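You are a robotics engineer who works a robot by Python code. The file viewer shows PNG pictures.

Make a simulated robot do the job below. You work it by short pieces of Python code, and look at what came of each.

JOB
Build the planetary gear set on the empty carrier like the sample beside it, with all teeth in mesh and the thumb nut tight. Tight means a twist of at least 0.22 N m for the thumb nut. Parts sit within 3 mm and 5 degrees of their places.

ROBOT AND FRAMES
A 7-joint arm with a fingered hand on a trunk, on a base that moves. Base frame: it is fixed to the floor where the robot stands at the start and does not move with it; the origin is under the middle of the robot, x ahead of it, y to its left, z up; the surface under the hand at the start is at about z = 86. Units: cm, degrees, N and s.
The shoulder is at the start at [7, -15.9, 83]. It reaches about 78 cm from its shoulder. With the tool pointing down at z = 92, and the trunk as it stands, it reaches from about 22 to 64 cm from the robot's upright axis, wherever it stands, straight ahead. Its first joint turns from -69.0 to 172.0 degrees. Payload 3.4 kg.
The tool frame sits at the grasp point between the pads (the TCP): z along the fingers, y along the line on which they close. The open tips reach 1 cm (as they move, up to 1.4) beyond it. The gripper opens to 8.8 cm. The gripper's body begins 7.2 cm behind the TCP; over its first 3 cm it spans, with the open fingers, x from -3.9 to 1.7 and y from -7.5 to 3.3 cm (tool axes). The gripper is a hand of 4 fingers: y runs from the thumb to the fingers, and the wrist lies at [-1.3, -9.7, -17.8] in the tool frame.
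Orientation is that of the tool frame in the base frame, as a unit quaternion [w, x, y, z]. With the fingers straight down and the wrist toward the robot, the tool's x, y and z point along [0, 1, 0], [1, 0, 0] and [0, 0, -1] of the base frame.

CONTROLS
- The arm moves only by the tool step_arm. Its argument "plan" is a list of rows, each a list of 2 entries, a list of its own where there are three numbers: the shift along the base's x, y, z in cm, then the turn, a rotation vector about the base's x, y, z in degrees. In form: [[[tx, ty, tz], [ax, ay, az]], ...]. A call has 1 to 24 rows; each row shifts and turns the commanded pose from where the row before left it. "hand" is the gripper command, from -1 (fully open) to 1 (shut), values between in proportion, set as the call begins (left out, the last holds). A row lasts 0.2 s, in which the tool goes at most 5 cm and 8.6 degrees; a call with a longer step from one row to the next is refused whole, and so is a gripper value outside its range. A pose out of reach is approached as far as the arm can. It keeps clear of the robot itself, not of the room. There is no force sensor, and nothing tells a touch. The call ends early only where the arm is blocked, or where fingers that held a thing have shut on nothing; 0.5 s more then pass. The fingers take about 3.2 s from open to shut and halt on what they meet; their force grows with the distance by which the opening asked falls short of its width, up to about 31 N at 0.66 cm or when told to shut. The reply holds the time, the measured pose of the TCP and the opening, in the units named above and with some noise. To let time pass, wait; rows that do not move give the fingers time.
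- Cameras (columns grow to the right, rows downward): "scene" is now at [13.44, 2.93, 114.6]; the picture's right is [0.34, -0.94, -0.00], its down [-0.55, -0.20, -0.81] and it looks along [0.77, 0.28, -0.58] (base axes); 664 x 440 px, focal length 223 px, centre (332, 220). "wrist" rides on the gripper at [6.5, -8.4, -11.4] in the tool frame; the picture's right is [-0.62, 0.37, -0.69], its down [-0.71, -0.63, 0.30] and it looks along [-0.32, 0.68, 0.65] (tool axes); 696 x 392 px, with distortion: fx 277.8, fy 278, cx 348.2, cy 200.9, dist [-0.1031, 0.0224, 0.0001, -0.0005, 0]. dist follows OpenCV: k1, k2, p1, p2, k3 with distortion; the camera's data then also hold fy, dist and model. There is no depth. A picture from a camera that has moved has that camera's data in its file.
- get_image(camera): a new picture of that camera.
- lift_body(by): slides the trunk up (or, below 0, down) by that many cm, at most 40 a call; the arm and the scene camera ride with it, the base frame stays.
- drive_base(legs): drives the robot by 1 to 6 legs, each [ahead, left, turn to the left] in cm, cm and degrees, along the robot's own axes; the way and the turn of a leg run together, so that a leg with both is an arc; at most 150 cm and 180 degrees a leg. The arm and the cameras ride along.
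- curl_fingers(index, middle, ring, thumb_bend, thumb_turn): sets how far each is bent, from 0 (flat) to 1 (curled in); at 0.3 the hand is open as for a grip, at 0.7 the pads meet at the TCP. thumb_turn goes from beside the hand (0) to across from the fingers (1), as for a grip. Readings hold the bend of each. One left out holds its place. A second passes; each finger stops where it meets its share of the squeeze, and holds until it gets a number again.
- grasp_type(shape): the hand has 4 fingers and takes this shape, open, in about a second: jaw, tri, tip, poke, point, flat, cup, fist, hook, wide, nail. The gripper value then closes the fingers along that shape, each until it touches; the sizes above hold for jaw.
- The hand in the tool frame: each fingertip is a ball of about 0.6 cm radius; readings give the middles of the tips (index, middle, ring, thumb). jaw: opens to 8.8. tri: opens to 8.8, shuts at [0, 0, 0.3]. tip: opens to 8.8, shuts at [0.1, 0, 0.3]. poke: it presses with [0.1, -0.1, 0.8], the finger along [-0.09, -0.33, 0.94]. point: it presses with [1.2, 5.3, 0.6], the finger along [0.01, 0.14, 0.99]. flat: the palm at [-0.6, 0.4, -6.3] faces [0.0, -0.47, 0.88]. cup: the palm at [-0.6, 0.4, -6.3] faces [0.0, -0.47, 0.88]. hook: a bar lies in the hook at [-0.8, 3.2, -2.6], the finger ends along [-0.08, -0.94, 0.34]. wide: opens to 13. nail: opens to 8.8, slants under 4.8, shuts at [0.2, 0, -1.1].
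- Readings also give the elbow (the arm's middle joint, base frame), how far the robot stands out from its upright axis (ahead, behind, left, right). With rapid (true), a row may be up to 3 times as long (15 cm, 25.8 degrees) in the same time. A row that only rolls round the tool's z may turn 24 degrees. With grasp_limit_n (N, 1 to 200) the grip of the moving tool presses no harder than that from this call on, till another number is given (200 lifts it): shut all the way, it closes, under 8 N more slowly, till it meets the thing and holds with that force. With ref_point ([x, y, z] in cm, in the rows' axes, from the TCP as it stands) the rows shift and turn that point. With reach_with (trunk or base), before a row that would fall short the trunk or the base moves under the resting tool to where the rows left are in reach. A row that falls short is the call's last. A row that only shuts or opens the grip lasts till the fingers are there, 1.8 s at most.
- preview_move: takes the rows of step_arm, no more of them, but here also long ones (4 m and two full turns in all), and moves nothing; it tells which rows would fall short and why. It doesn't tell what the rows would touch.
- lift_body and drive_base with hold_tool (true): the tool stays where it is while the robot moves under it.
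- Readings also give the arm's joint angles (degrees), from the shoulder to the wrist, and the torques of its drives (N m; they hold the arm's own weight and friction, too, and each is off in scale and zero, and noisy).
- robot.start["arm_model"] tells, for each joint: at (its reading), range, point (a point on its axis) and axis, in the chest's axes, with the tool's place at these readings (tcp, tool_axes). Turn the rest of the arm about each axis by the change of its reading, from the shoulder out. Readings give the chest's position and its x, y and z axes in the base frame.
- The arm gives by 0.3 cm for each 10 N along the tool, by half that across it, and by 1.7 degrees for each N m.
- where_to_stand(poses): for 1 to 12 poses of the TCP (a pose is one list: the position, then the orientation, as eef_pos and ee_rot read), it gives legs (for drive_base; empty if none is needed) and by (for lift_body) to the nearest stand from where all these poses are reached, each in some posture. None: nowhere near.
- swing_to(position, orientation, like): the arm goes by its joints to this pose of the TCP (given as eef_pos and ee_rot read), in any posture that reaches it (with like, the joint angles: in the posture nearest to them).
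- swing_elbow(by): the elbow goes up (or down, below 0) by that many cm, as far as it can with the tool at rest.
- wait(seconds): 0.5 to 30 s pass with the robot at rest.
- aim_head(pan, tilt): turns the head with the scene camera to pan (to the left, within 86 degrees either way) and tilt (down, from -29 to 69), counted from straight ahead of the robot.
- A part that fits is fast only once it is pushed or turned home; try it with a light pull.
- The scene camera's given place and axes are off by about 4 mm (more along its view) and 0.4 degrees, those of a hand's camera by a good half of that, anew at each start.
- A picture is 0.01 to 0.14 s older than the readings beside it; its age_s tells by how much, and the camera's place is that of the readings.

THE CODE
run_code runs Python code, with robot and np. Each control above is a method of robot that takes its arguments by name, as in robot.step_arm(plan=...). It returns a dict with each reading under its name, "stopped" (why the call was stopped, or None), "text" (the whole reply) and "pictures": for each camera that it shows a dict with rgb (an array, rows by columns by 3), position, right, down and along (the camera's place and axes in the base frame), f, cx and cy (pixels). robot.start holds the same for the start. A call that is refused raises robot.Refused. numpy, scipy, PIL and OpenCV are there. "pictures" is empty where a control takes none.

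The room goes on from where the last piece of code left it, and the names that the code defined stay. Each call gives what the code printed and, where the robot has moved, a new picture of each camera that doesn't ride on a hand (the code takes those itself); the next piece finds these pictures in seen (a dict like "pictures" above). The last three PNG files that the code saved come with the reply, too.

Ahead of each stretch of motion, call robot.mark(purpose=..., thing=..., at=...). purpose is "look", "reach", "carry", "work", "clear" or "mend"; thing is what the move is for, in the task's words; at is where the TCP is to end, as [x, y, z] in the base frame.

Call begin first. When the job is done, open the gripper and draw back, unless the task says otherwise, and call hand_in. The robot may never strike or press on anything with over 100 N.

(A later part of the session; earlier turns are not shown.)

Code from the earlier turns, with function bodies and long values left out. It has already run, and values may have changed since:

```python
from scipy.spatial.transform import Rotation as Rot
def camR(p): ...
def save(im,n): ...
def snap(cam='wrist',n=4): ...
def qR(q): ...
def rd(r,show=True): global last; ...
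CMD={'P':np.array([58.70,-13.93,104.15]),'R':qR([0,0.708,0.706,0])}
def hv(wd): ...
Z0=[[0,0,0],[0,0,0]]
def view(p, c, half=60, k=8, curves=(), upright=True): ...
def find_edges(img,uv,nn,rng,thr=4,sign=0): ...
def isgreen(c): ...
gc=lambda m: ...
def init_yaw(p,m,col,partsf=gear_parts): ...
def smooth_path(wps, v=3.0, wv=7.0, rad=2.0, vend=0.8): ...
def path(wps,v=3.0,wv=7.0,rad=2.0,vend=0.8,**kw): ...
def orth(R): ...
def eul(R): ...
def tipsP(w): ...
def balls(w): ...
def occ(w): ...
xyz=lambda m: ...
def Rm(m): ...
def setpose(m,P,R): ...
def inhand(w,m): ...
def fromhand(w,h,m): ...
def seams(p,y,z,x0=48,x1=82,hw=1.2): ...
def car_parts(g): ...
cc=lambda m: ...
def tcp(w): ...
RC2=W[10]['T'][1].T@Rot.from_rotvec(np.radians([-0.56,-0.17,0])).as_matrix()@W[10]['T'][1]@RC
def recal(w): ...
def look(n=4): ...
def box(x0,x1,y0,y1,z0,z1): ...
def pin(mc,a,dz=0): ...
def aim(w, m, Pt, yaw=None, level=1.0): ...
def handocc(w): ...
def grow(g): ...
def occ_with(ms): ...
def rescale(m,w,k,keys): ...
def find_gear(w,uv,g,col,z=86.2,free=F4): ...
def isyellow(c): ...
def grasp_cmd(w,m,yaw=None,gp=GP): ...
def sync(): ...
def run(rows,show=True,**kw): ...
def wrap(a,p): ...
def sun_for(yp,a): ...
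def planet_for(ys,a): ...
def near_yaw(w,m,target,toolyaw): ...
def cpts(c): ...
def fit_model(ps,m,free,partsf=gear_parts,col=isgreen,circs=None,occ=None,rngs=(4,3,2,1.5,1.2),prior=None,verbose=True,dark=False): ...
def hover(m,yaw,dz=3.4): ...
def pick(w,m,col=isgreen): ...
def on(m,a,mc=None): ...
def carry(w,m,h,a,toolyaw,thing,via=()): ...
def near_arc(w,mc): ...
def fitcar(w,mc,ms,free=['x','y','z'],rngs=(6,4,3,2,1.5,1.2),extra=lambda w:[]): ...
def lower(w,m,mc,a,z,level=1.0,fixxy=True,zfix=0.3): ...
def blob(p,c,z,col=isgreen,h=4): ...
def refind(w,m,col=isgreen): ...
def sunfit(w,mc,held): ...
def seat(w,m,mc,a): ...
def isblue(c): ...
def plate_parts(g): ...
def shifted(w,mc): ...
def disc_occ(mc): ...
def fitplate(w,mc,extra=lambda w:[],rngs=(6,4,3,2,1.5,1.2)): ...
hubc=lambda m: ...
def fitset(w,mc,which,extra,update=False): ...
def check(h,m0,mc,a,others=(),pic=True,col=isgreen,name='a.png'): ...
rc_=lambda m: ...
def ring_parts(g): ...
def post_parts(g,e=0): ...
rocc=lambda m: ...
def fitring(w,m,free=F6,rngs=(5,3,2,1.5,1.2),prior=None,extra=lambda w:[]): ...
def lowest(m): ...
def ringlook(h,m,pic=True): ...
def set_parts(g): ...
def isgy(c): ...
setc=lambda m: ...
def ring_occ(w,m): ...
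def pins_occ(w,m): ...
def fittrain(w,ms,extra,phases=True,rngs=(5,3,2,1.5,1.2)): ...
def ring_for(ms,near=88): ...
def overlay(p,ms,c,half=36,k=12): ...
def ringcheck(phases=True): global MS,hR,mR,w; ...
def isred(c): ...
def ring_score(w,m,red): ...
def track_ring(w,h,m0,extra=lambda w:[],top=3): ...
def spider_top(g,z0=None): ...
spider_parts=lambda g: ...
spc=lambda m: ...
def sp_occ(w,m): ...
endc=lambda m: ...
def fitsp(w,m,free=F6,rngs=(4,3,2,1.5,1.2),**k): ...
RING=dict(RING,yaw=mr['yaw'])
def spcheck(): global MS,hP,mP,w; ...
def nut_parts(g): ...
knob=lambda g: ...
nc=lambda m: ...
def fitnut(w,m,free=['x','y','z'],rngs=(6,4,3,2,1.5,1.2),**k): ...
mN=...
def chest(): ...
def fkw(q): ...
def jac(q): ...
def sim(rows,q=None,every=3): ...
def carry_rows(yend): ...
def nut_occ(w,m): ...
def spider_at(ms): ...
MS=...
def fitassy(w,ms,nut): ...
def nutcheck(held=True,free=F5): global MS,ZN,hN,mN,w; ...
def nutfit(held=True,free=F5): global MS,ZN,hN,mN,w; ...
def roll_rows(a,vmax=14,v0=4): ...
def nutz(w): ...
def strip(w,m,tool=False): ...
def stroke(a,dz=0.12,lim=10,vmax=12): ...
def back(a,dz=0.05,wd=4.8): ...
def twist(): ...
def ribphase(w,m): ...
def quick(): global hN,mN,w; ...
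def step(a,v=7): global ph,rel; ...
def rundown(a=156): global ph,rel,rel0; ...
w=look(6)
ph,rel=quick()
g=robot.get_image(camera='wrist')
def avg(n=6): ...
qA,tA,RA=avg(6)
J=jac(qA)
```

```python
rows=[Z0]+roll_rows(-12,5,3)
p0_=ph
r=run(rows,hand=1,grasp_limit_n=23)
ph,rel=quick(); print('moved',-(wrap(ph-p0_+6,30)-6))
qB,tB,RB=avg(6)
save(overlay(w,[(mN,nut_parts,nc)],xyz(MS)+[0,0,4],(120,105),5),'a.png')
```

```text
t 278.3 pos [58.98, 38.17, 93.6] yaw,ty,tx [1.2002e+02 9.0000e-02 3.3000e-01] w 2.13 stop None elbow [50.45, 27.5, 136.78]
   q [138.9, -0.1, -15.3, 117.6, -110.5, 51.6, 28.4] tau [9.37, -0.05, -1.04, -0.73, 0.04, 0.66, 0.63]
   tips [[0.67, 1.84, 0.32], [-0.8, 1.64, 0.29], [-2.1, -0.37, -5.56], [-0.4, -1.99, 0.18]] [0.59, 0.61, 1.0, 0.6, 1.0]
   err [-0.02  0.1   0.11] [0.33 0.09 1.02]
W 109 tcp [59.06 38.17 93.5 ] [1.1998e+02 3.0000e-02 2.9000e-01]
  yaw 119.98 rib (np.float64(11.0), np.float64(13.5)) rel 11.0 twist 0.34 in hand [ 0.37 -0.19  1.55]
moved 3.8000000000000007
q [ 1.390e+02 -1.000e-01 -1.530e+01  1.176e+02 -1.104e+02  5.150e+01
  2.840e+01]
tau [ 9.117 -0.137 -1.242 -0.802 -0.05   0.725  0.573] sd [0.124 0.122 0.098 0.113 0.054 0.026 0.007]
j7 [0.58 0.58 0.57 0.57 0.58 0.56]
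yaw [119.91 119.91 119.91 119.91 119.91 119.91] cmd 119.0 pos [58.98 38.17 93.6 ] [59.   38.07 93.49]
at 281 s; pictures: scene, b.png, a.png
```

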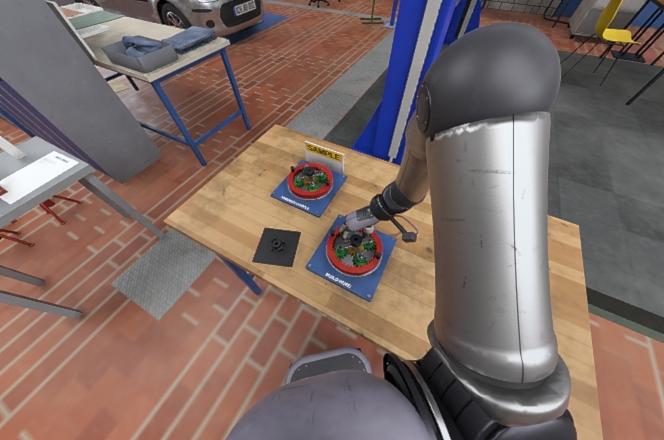

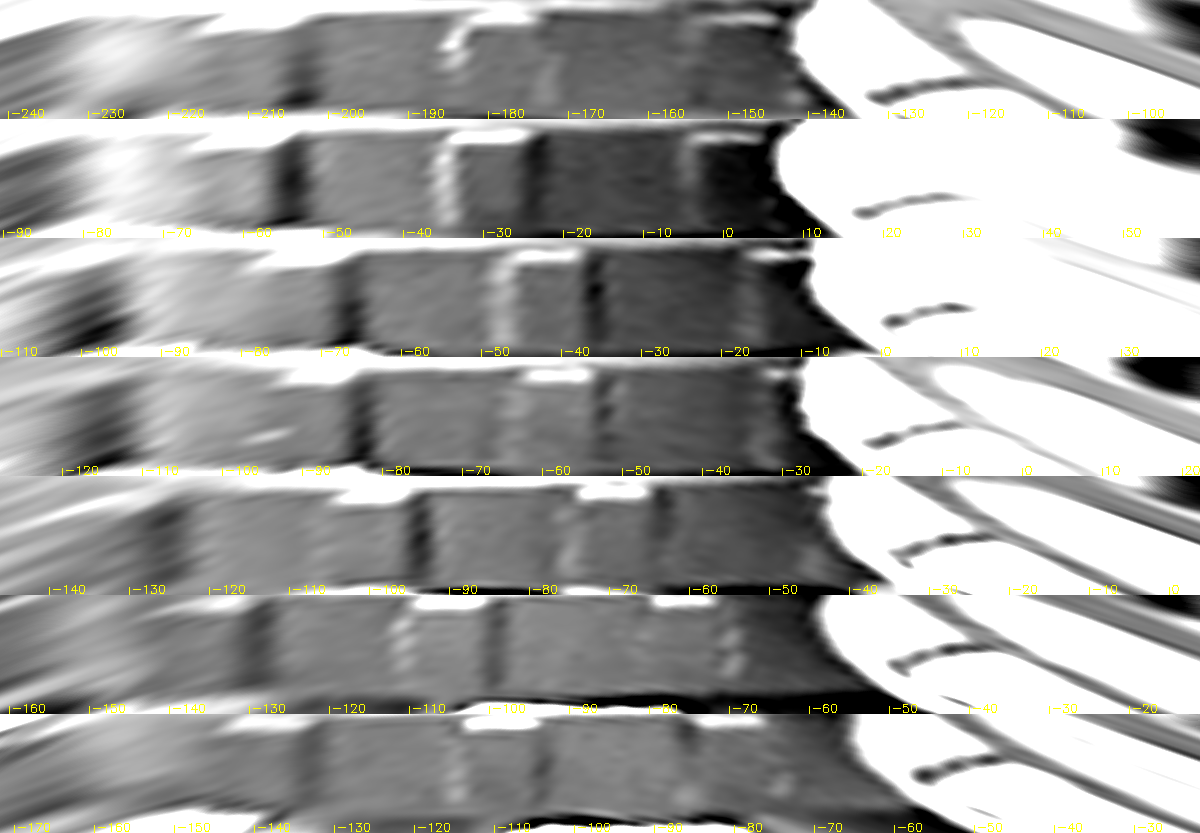

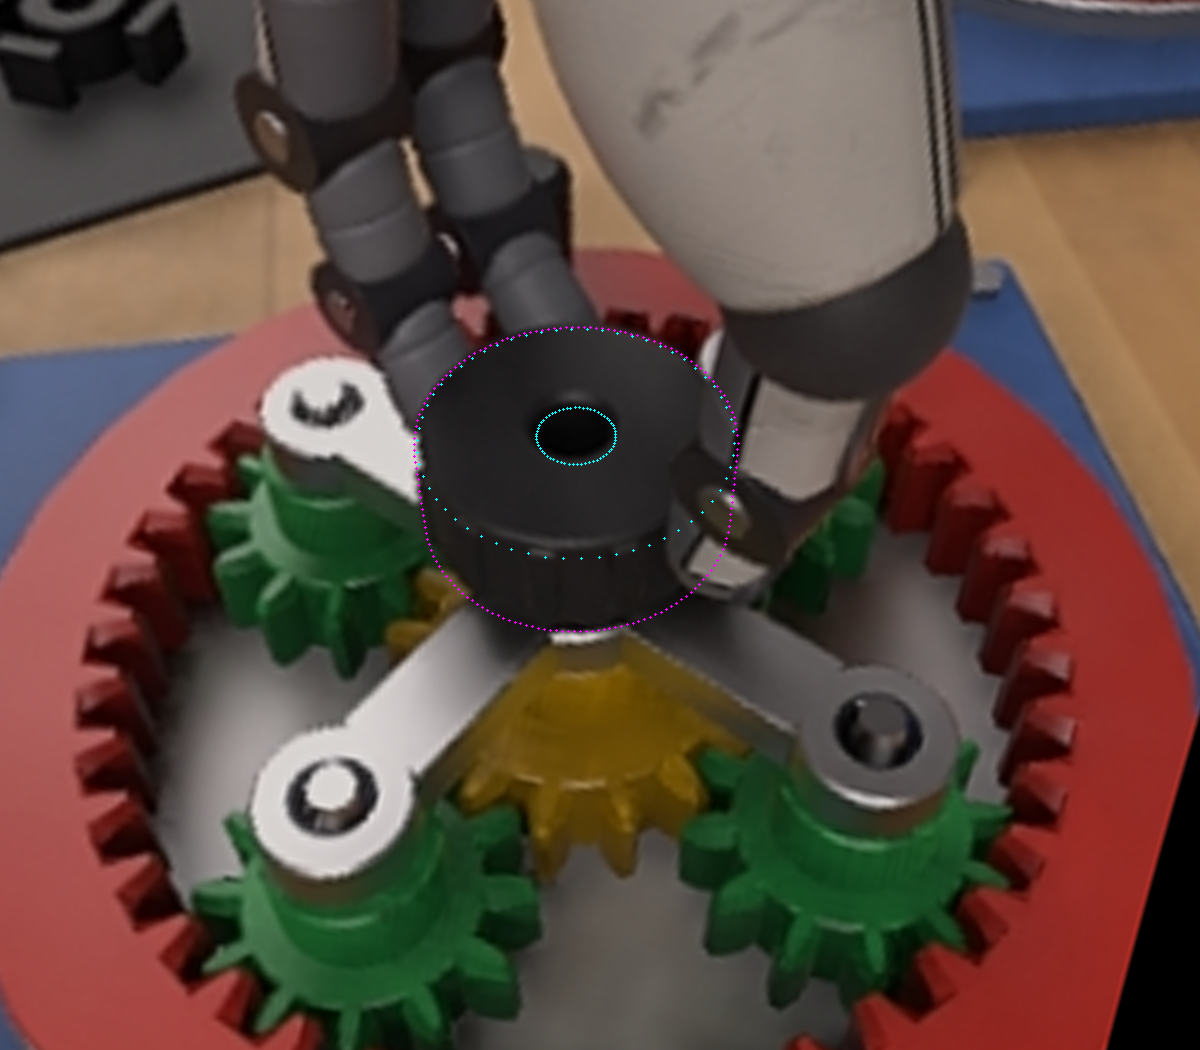

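```python
robot.mark(purpose='clear',thing='thumb nut',at=[59.0,38.07,93.5])
r=run([Z0],hand=hv(5.0))
qC,tC,RC=avg(6)
d=tB.mean(0)-tC.mean(0); J=jac(qB)
sig=np.array([.15,.15,.15,.15,.035,.035,.035])
A=J.T/sig[:,None]; x=np.linalg.lstsq(A,d/sig,rcond=None)[0]; C=np.linalg.inv(A.T@A)
print('dtau',d.round(3)); print('wrench',x.round(3),'+-',np.sqrt(np.diag(C)).round(3)); print('res',(J.T@x-d).round(3))
w=look(8); nutfit(False,['x','y','z']); print('nutz',nutz(w),'rib',ribphase(w,mN))
```

```text
t 282.9 pos [58.7, 38.08, 93.59] yaw,ty,tx [1.1918e+02 6.0000e-02 2.2000e-01] w 4.99 stop None elbow [50.79, 27.66, 137.06]
   q [139.1, 0.0, -15.2, 118.2, -109.7, 51.1, 28.3] tau [9.63, -0.04, -1.07, -2.64, 0.15, 0.31, 0.0]
   tips [[0.73, 3.1, 0.42], [-0.74, 3.03, 0.3], [-2.13, -0.53, -4.64], [0.05, -3.24, 0.27]] [0.47, 0.48, 0.96, 0.49, 1.0]
   err [-0.3   0.01  0.1 ] [0.22 0.06 0.18]
q [ 139.1     0.    -15.2   118.22 -109.7    51.07   28.2 ]
tau [ 1.023e+01 -5.420e-01 -1.243e+00 -2.927e+00  9.800e-02  3.670e-01
 -7.000e-03] sd [0.194 0.07  0.165 0.179 0.023 0.044 0.029]
j7 [-0.01  0.05 -0.01  0.   -0.03 -0.04]
yaw [119.07 119.07 119.07 119.07 119.07 119.07] cmd 119.0 pos [58.68 38.08 93.57] [59.   38.07 93.49]
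dtau [-1.113e+00  4.050e-01  2.000e-03  2.125e+00 -1.480e-01  3.580e-01
  5.800e-01]
wrench [-3.893e+00 -2.672e+00  2.150e-01  3.000e-03  1.160e-01 -4.770e-01] +- [0.679 0.484 0.519 0.104 0.148 0.074]
res [-0.029 -0.106 -0.062 -0.     0.005  0.005 -0.003]
Traceback (most recent call last):
  File "code103", line 8, in <module>
    w=look(8); nutfit(False,['x','y','z']); print('nutz',nutz(w),'rib',ribphase(w,mN))
  File "code18", line 11, in look
    w=snap('wrist',n); w['rd']=last; w['cmd']=(CMD['P'].copy(),CMD['R'].copy()); w['T']=tcp_raw(w); recal(w); W.append(w); print('W',len(W)-1,'tcp',w['T'][0].round(2),eul(w['T'][1])); return w
                                                                                        ~~~~~~~^^^
  File "code11", line 8, in tcp
    R=orth(camR(w))@RC.T; return w['position']-R@TC,R
                    ^^^^
AttributeError: 'list' object has no attribute 'T'
at 286 s; pictures: scene
```

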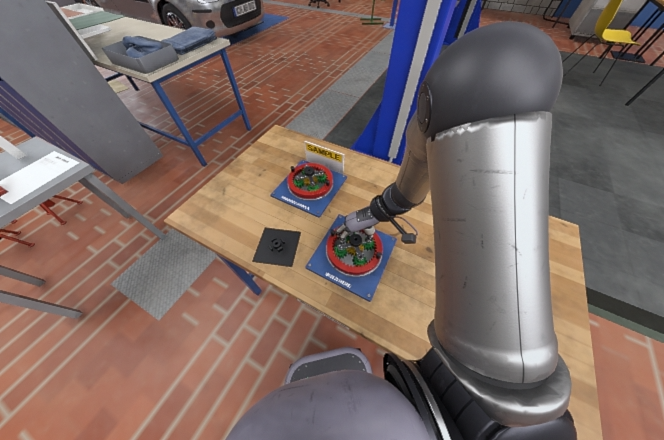

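```python
RCread=RC
# RC from the start picture
p0=robot.start['pictures']['wrist']
RC=qR(robot.start['ee_rot']).T@orth(camR(p0)); print(RC.T.round(2), np.degrees(Rot.from_matrix(RC.T@RC2).as_rotvec()).round(2))
w=look(8); nutfit(False,['x','y','z']); print('nutz',nutz(w),'rib',ribphase(w,mN))
save(view(w,xyz(MS)+[0,0,2],(170,130),4)['rgb'],'c.png')
```

```text
[[-0.62  0.37 -0.69]
 [-0.72 -0.63  0.3 ]
 [-0.32  0.68  0.65]] [-0.34  0.18 -0.44]
W 110 tcp [58.76 38.06 93.67] [1.1905e+02 4.0000e-02 3.1000e-01]
x=58.84(0.00) y=38.21(0.01) z=88.29(0.02) | n 355 rms 0.27
   ring/spider/gears [[58.81, 38.25, 88.33], [58.8, 38.3, 88.23], [58.84, 38.21, 88.29]] 0.27 0.32
x=58.77(0.01) y=37.97(0.03) z=92.11(0.03) | n 110 rms 0.31
in hand [ 0.04 -0.1   1.55] off [-0.042 -0.284  3.825]
nutz 3.5267448280703206 rib (np.float64(12.5), np.float64(11.1))
at 286 s; pictures: a.png, c.png
```

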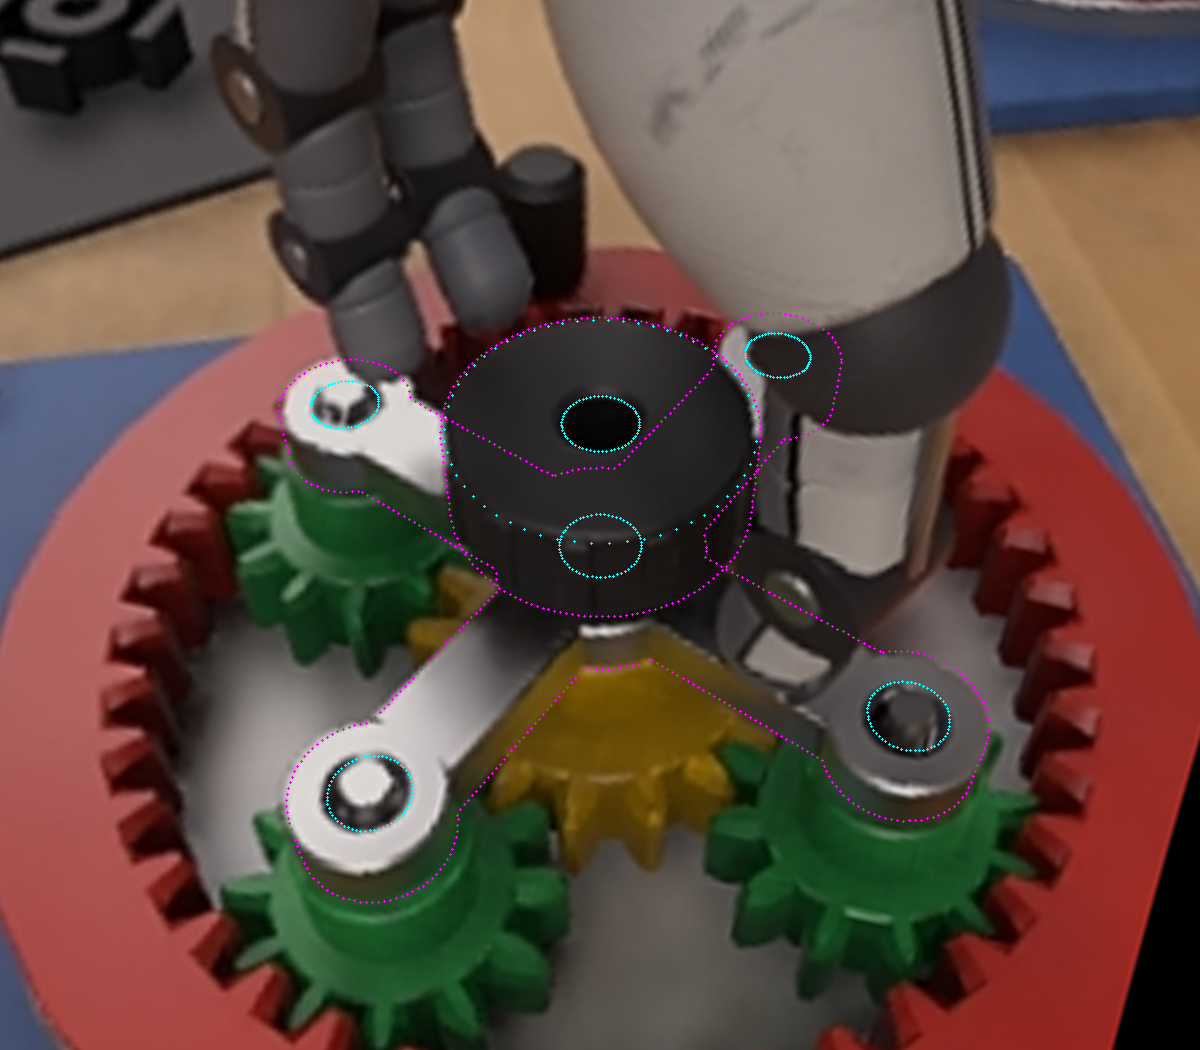

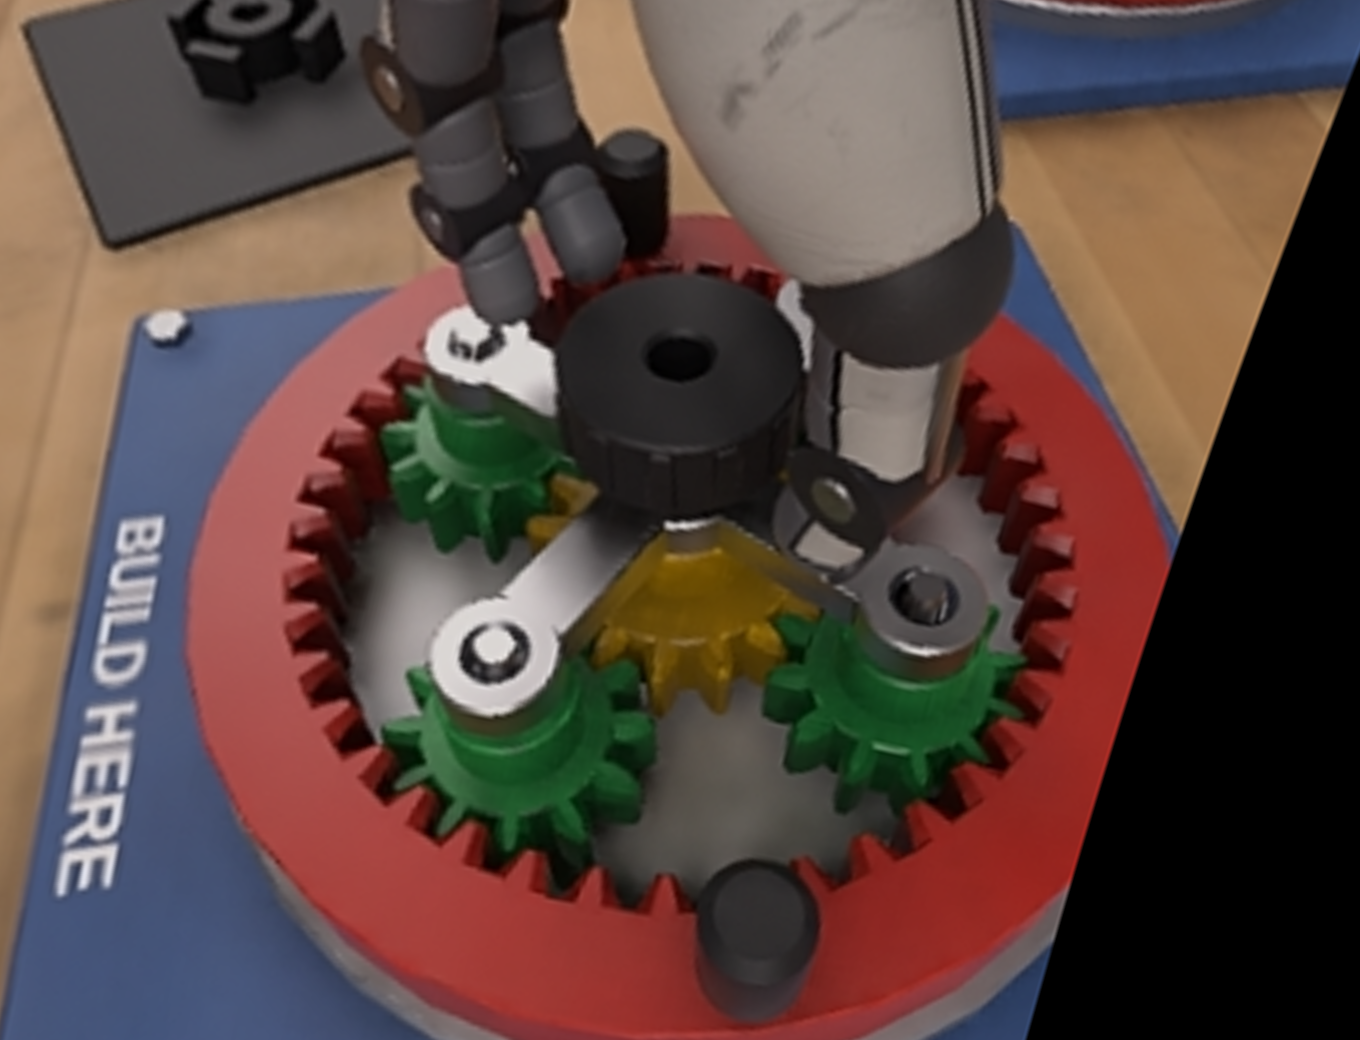

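```python
P0=CMD['P'].copy()
wps=[(P0+[0,0,7],None),(P0+[0,0,16],None)]
rows=smooth_path(wps,3.0,7.0,2.0,0.8)
t=robot.preview_move(plan=rows)['text']; print(len(rows),t)
if t.startswith('every'):
    robot.mark(purpose='clear',thing='planetary gear set',at=[float(v) for v in (P0+[0,0,16])])
    r=run(rows,hand=-1)
    w=look(8); save(w['rgb'],'a.png')
    save(view(w,xyz(MS)+[0,0,2],(110,100),6)['rgb'],'c.png')
```

```text
9 every row is in reach
fingertips at the last pose, as now bent (base frame): [[56.7, 40.4, 109.2], [58.1, 41.1, 109.3], [61.0, 38.5, 114.3], [60.4, 35.2, 109.4]]
t 288.2 pos [58.83, 38.02, 109.59] yaw,ty,tx [1.1907e+02 6.0000e-02 2.2000e-01] w 8.12 stop None elbow [40.62, 25.38, 143.47]
   q [162.2, -9.7, -21.3, 116.1, -123.4, 70.5, 51.7] tau [8.03, 0.09, -1.78, -4.71, 0.17, 0.33, 0.06]
   tips [[0.78, 4.99, 0.21], [-0.68, 4.96, 0.32], [-2.13, -0.53, -4.64], [-0.06, -5.0, 0.08]] [0.3, 0.3, 0.95, 0.35, 0.97]
   err [-0.17 -0.05  0.1 ] [0.22 0.06 0.07]
W 111 tcp [ 58.9   38.11 109.56] [1.1906e+02 1.0000e-01 3.1000e-01]
at 292 s; pictures: scene, a.png, c.png
```

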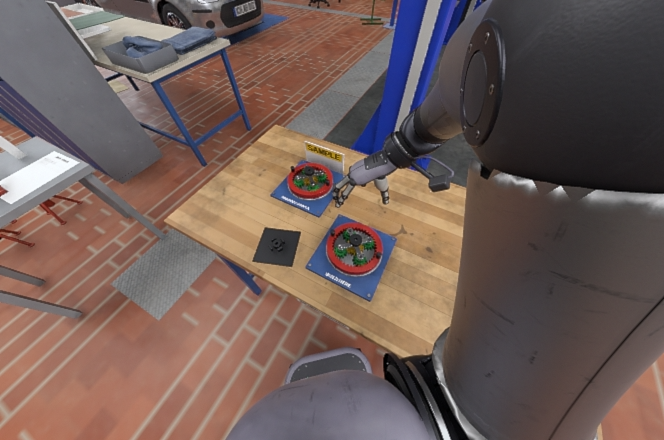

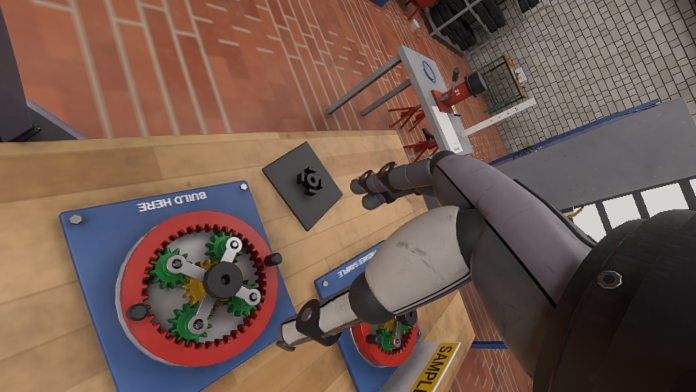

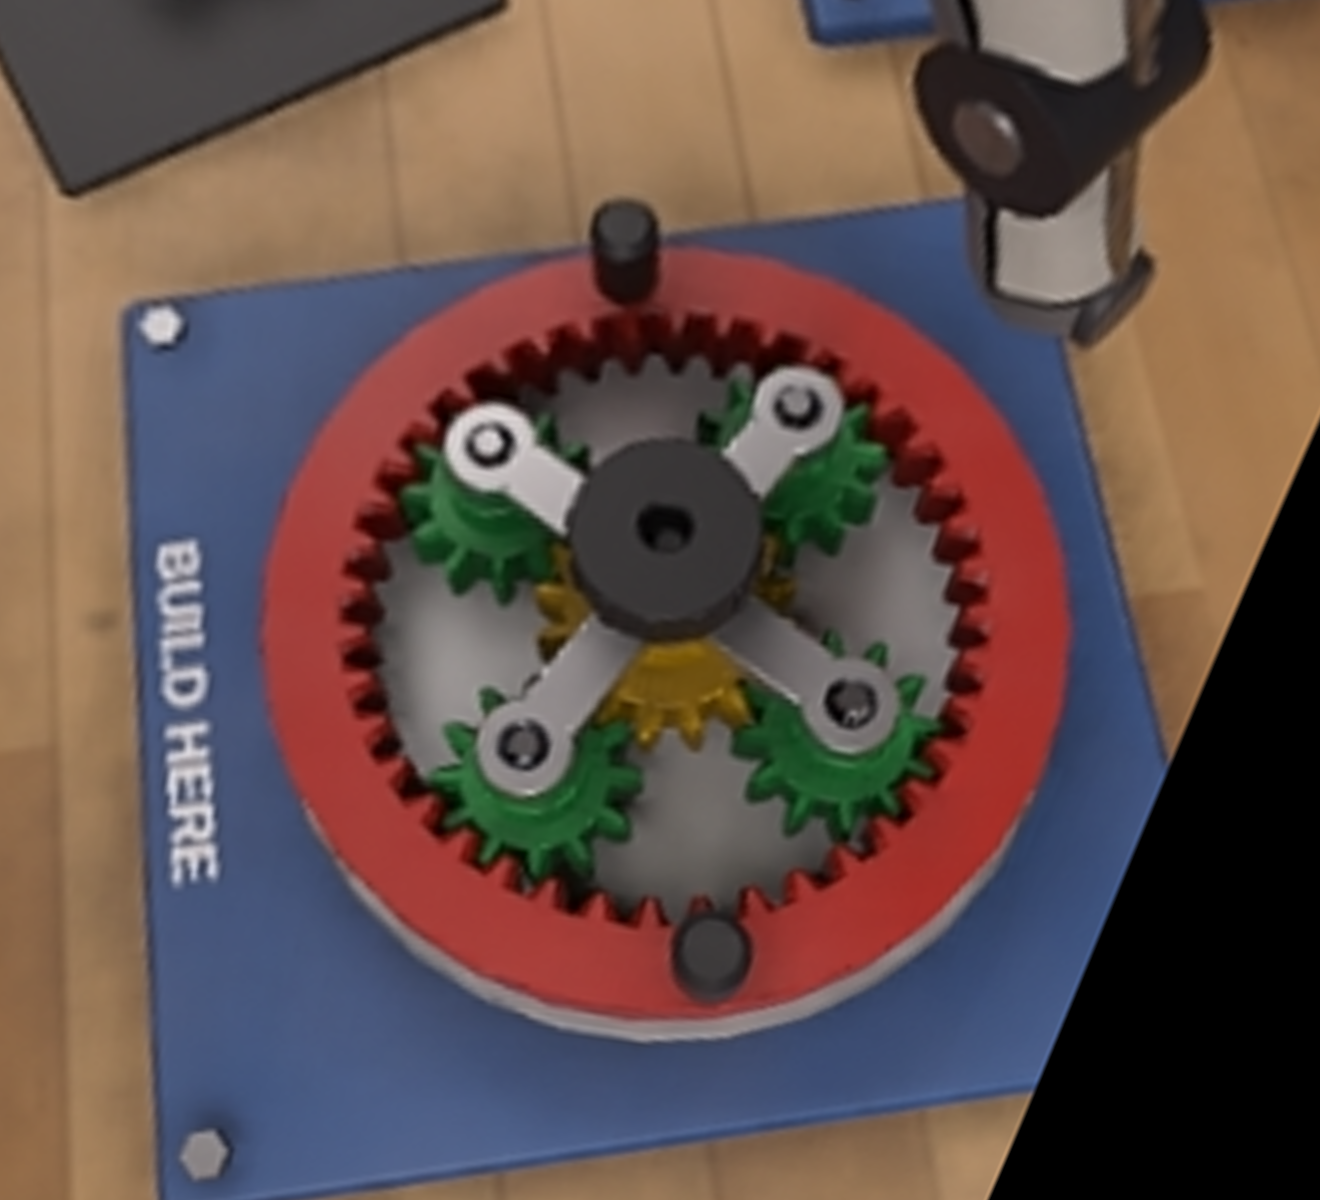

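```python
sc=snap('scene',10)
import cv2
im=np.clip(np.asarray(sc['rgb']),0,255).astype(np.uint8)[135:310,245:405]
save(cv2.resize(im,None,fx=7,fy=7,interpolation=cv2.INTER_CUBIC),'b.png')
ms_=fitassy(w,dict(MS),dict(mN,x=MS['x'],y=MS['y'],z=MS['z']+3.55))
mr_=fit_model(w,on(RING,None,ms_),['x','y','z','tx','ty','yaw'],partsf=ring_parts,col=isred,occ=lambda w:rocc(on(RING,None,ms_))(w),rngs=(3,1.5,1.2))
```

```text
x=58.94(0.01) y=38.31(0.01) z=88.07(0.04) | n 359 rms 0.26
   ring/spider/gears [[58.91, 38.3, 88.29], [58.96, 38.4, 88.08], [58.94, 38.31, 88.07]] 0.23 0.33
x=58.91(0.00) y=38.31(0.00) z=88.26(0.01) tx=0.44(0.15) ty=-0.39(0.15) yaw=88.28(0.06) | n 816 rms 0.22
at 299 s; pictures: b.png
```

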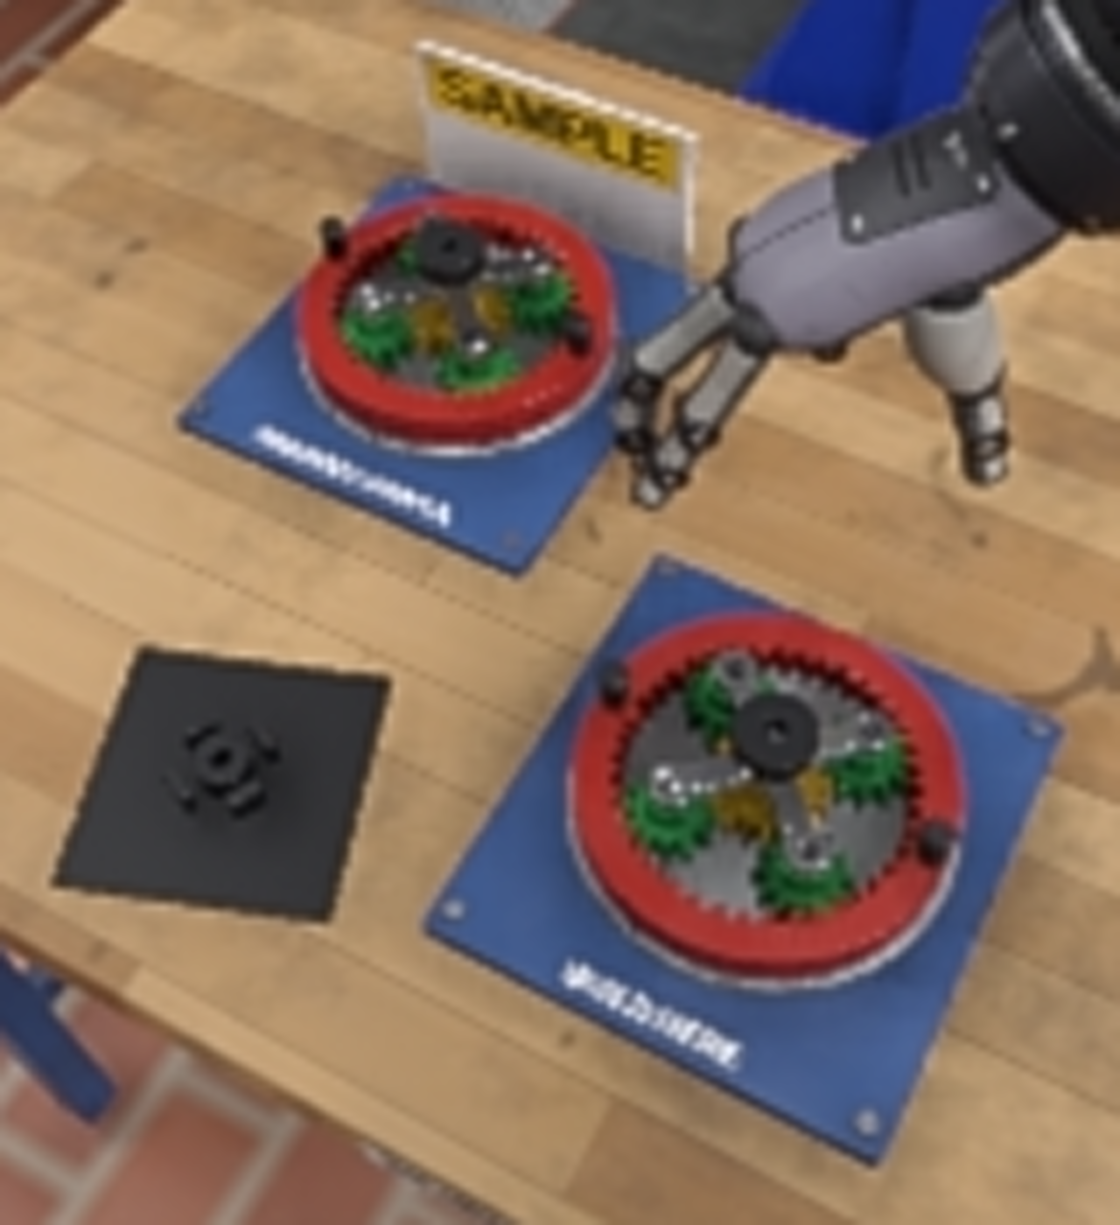

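Request:
hand_in()

```text
Handed in.
```

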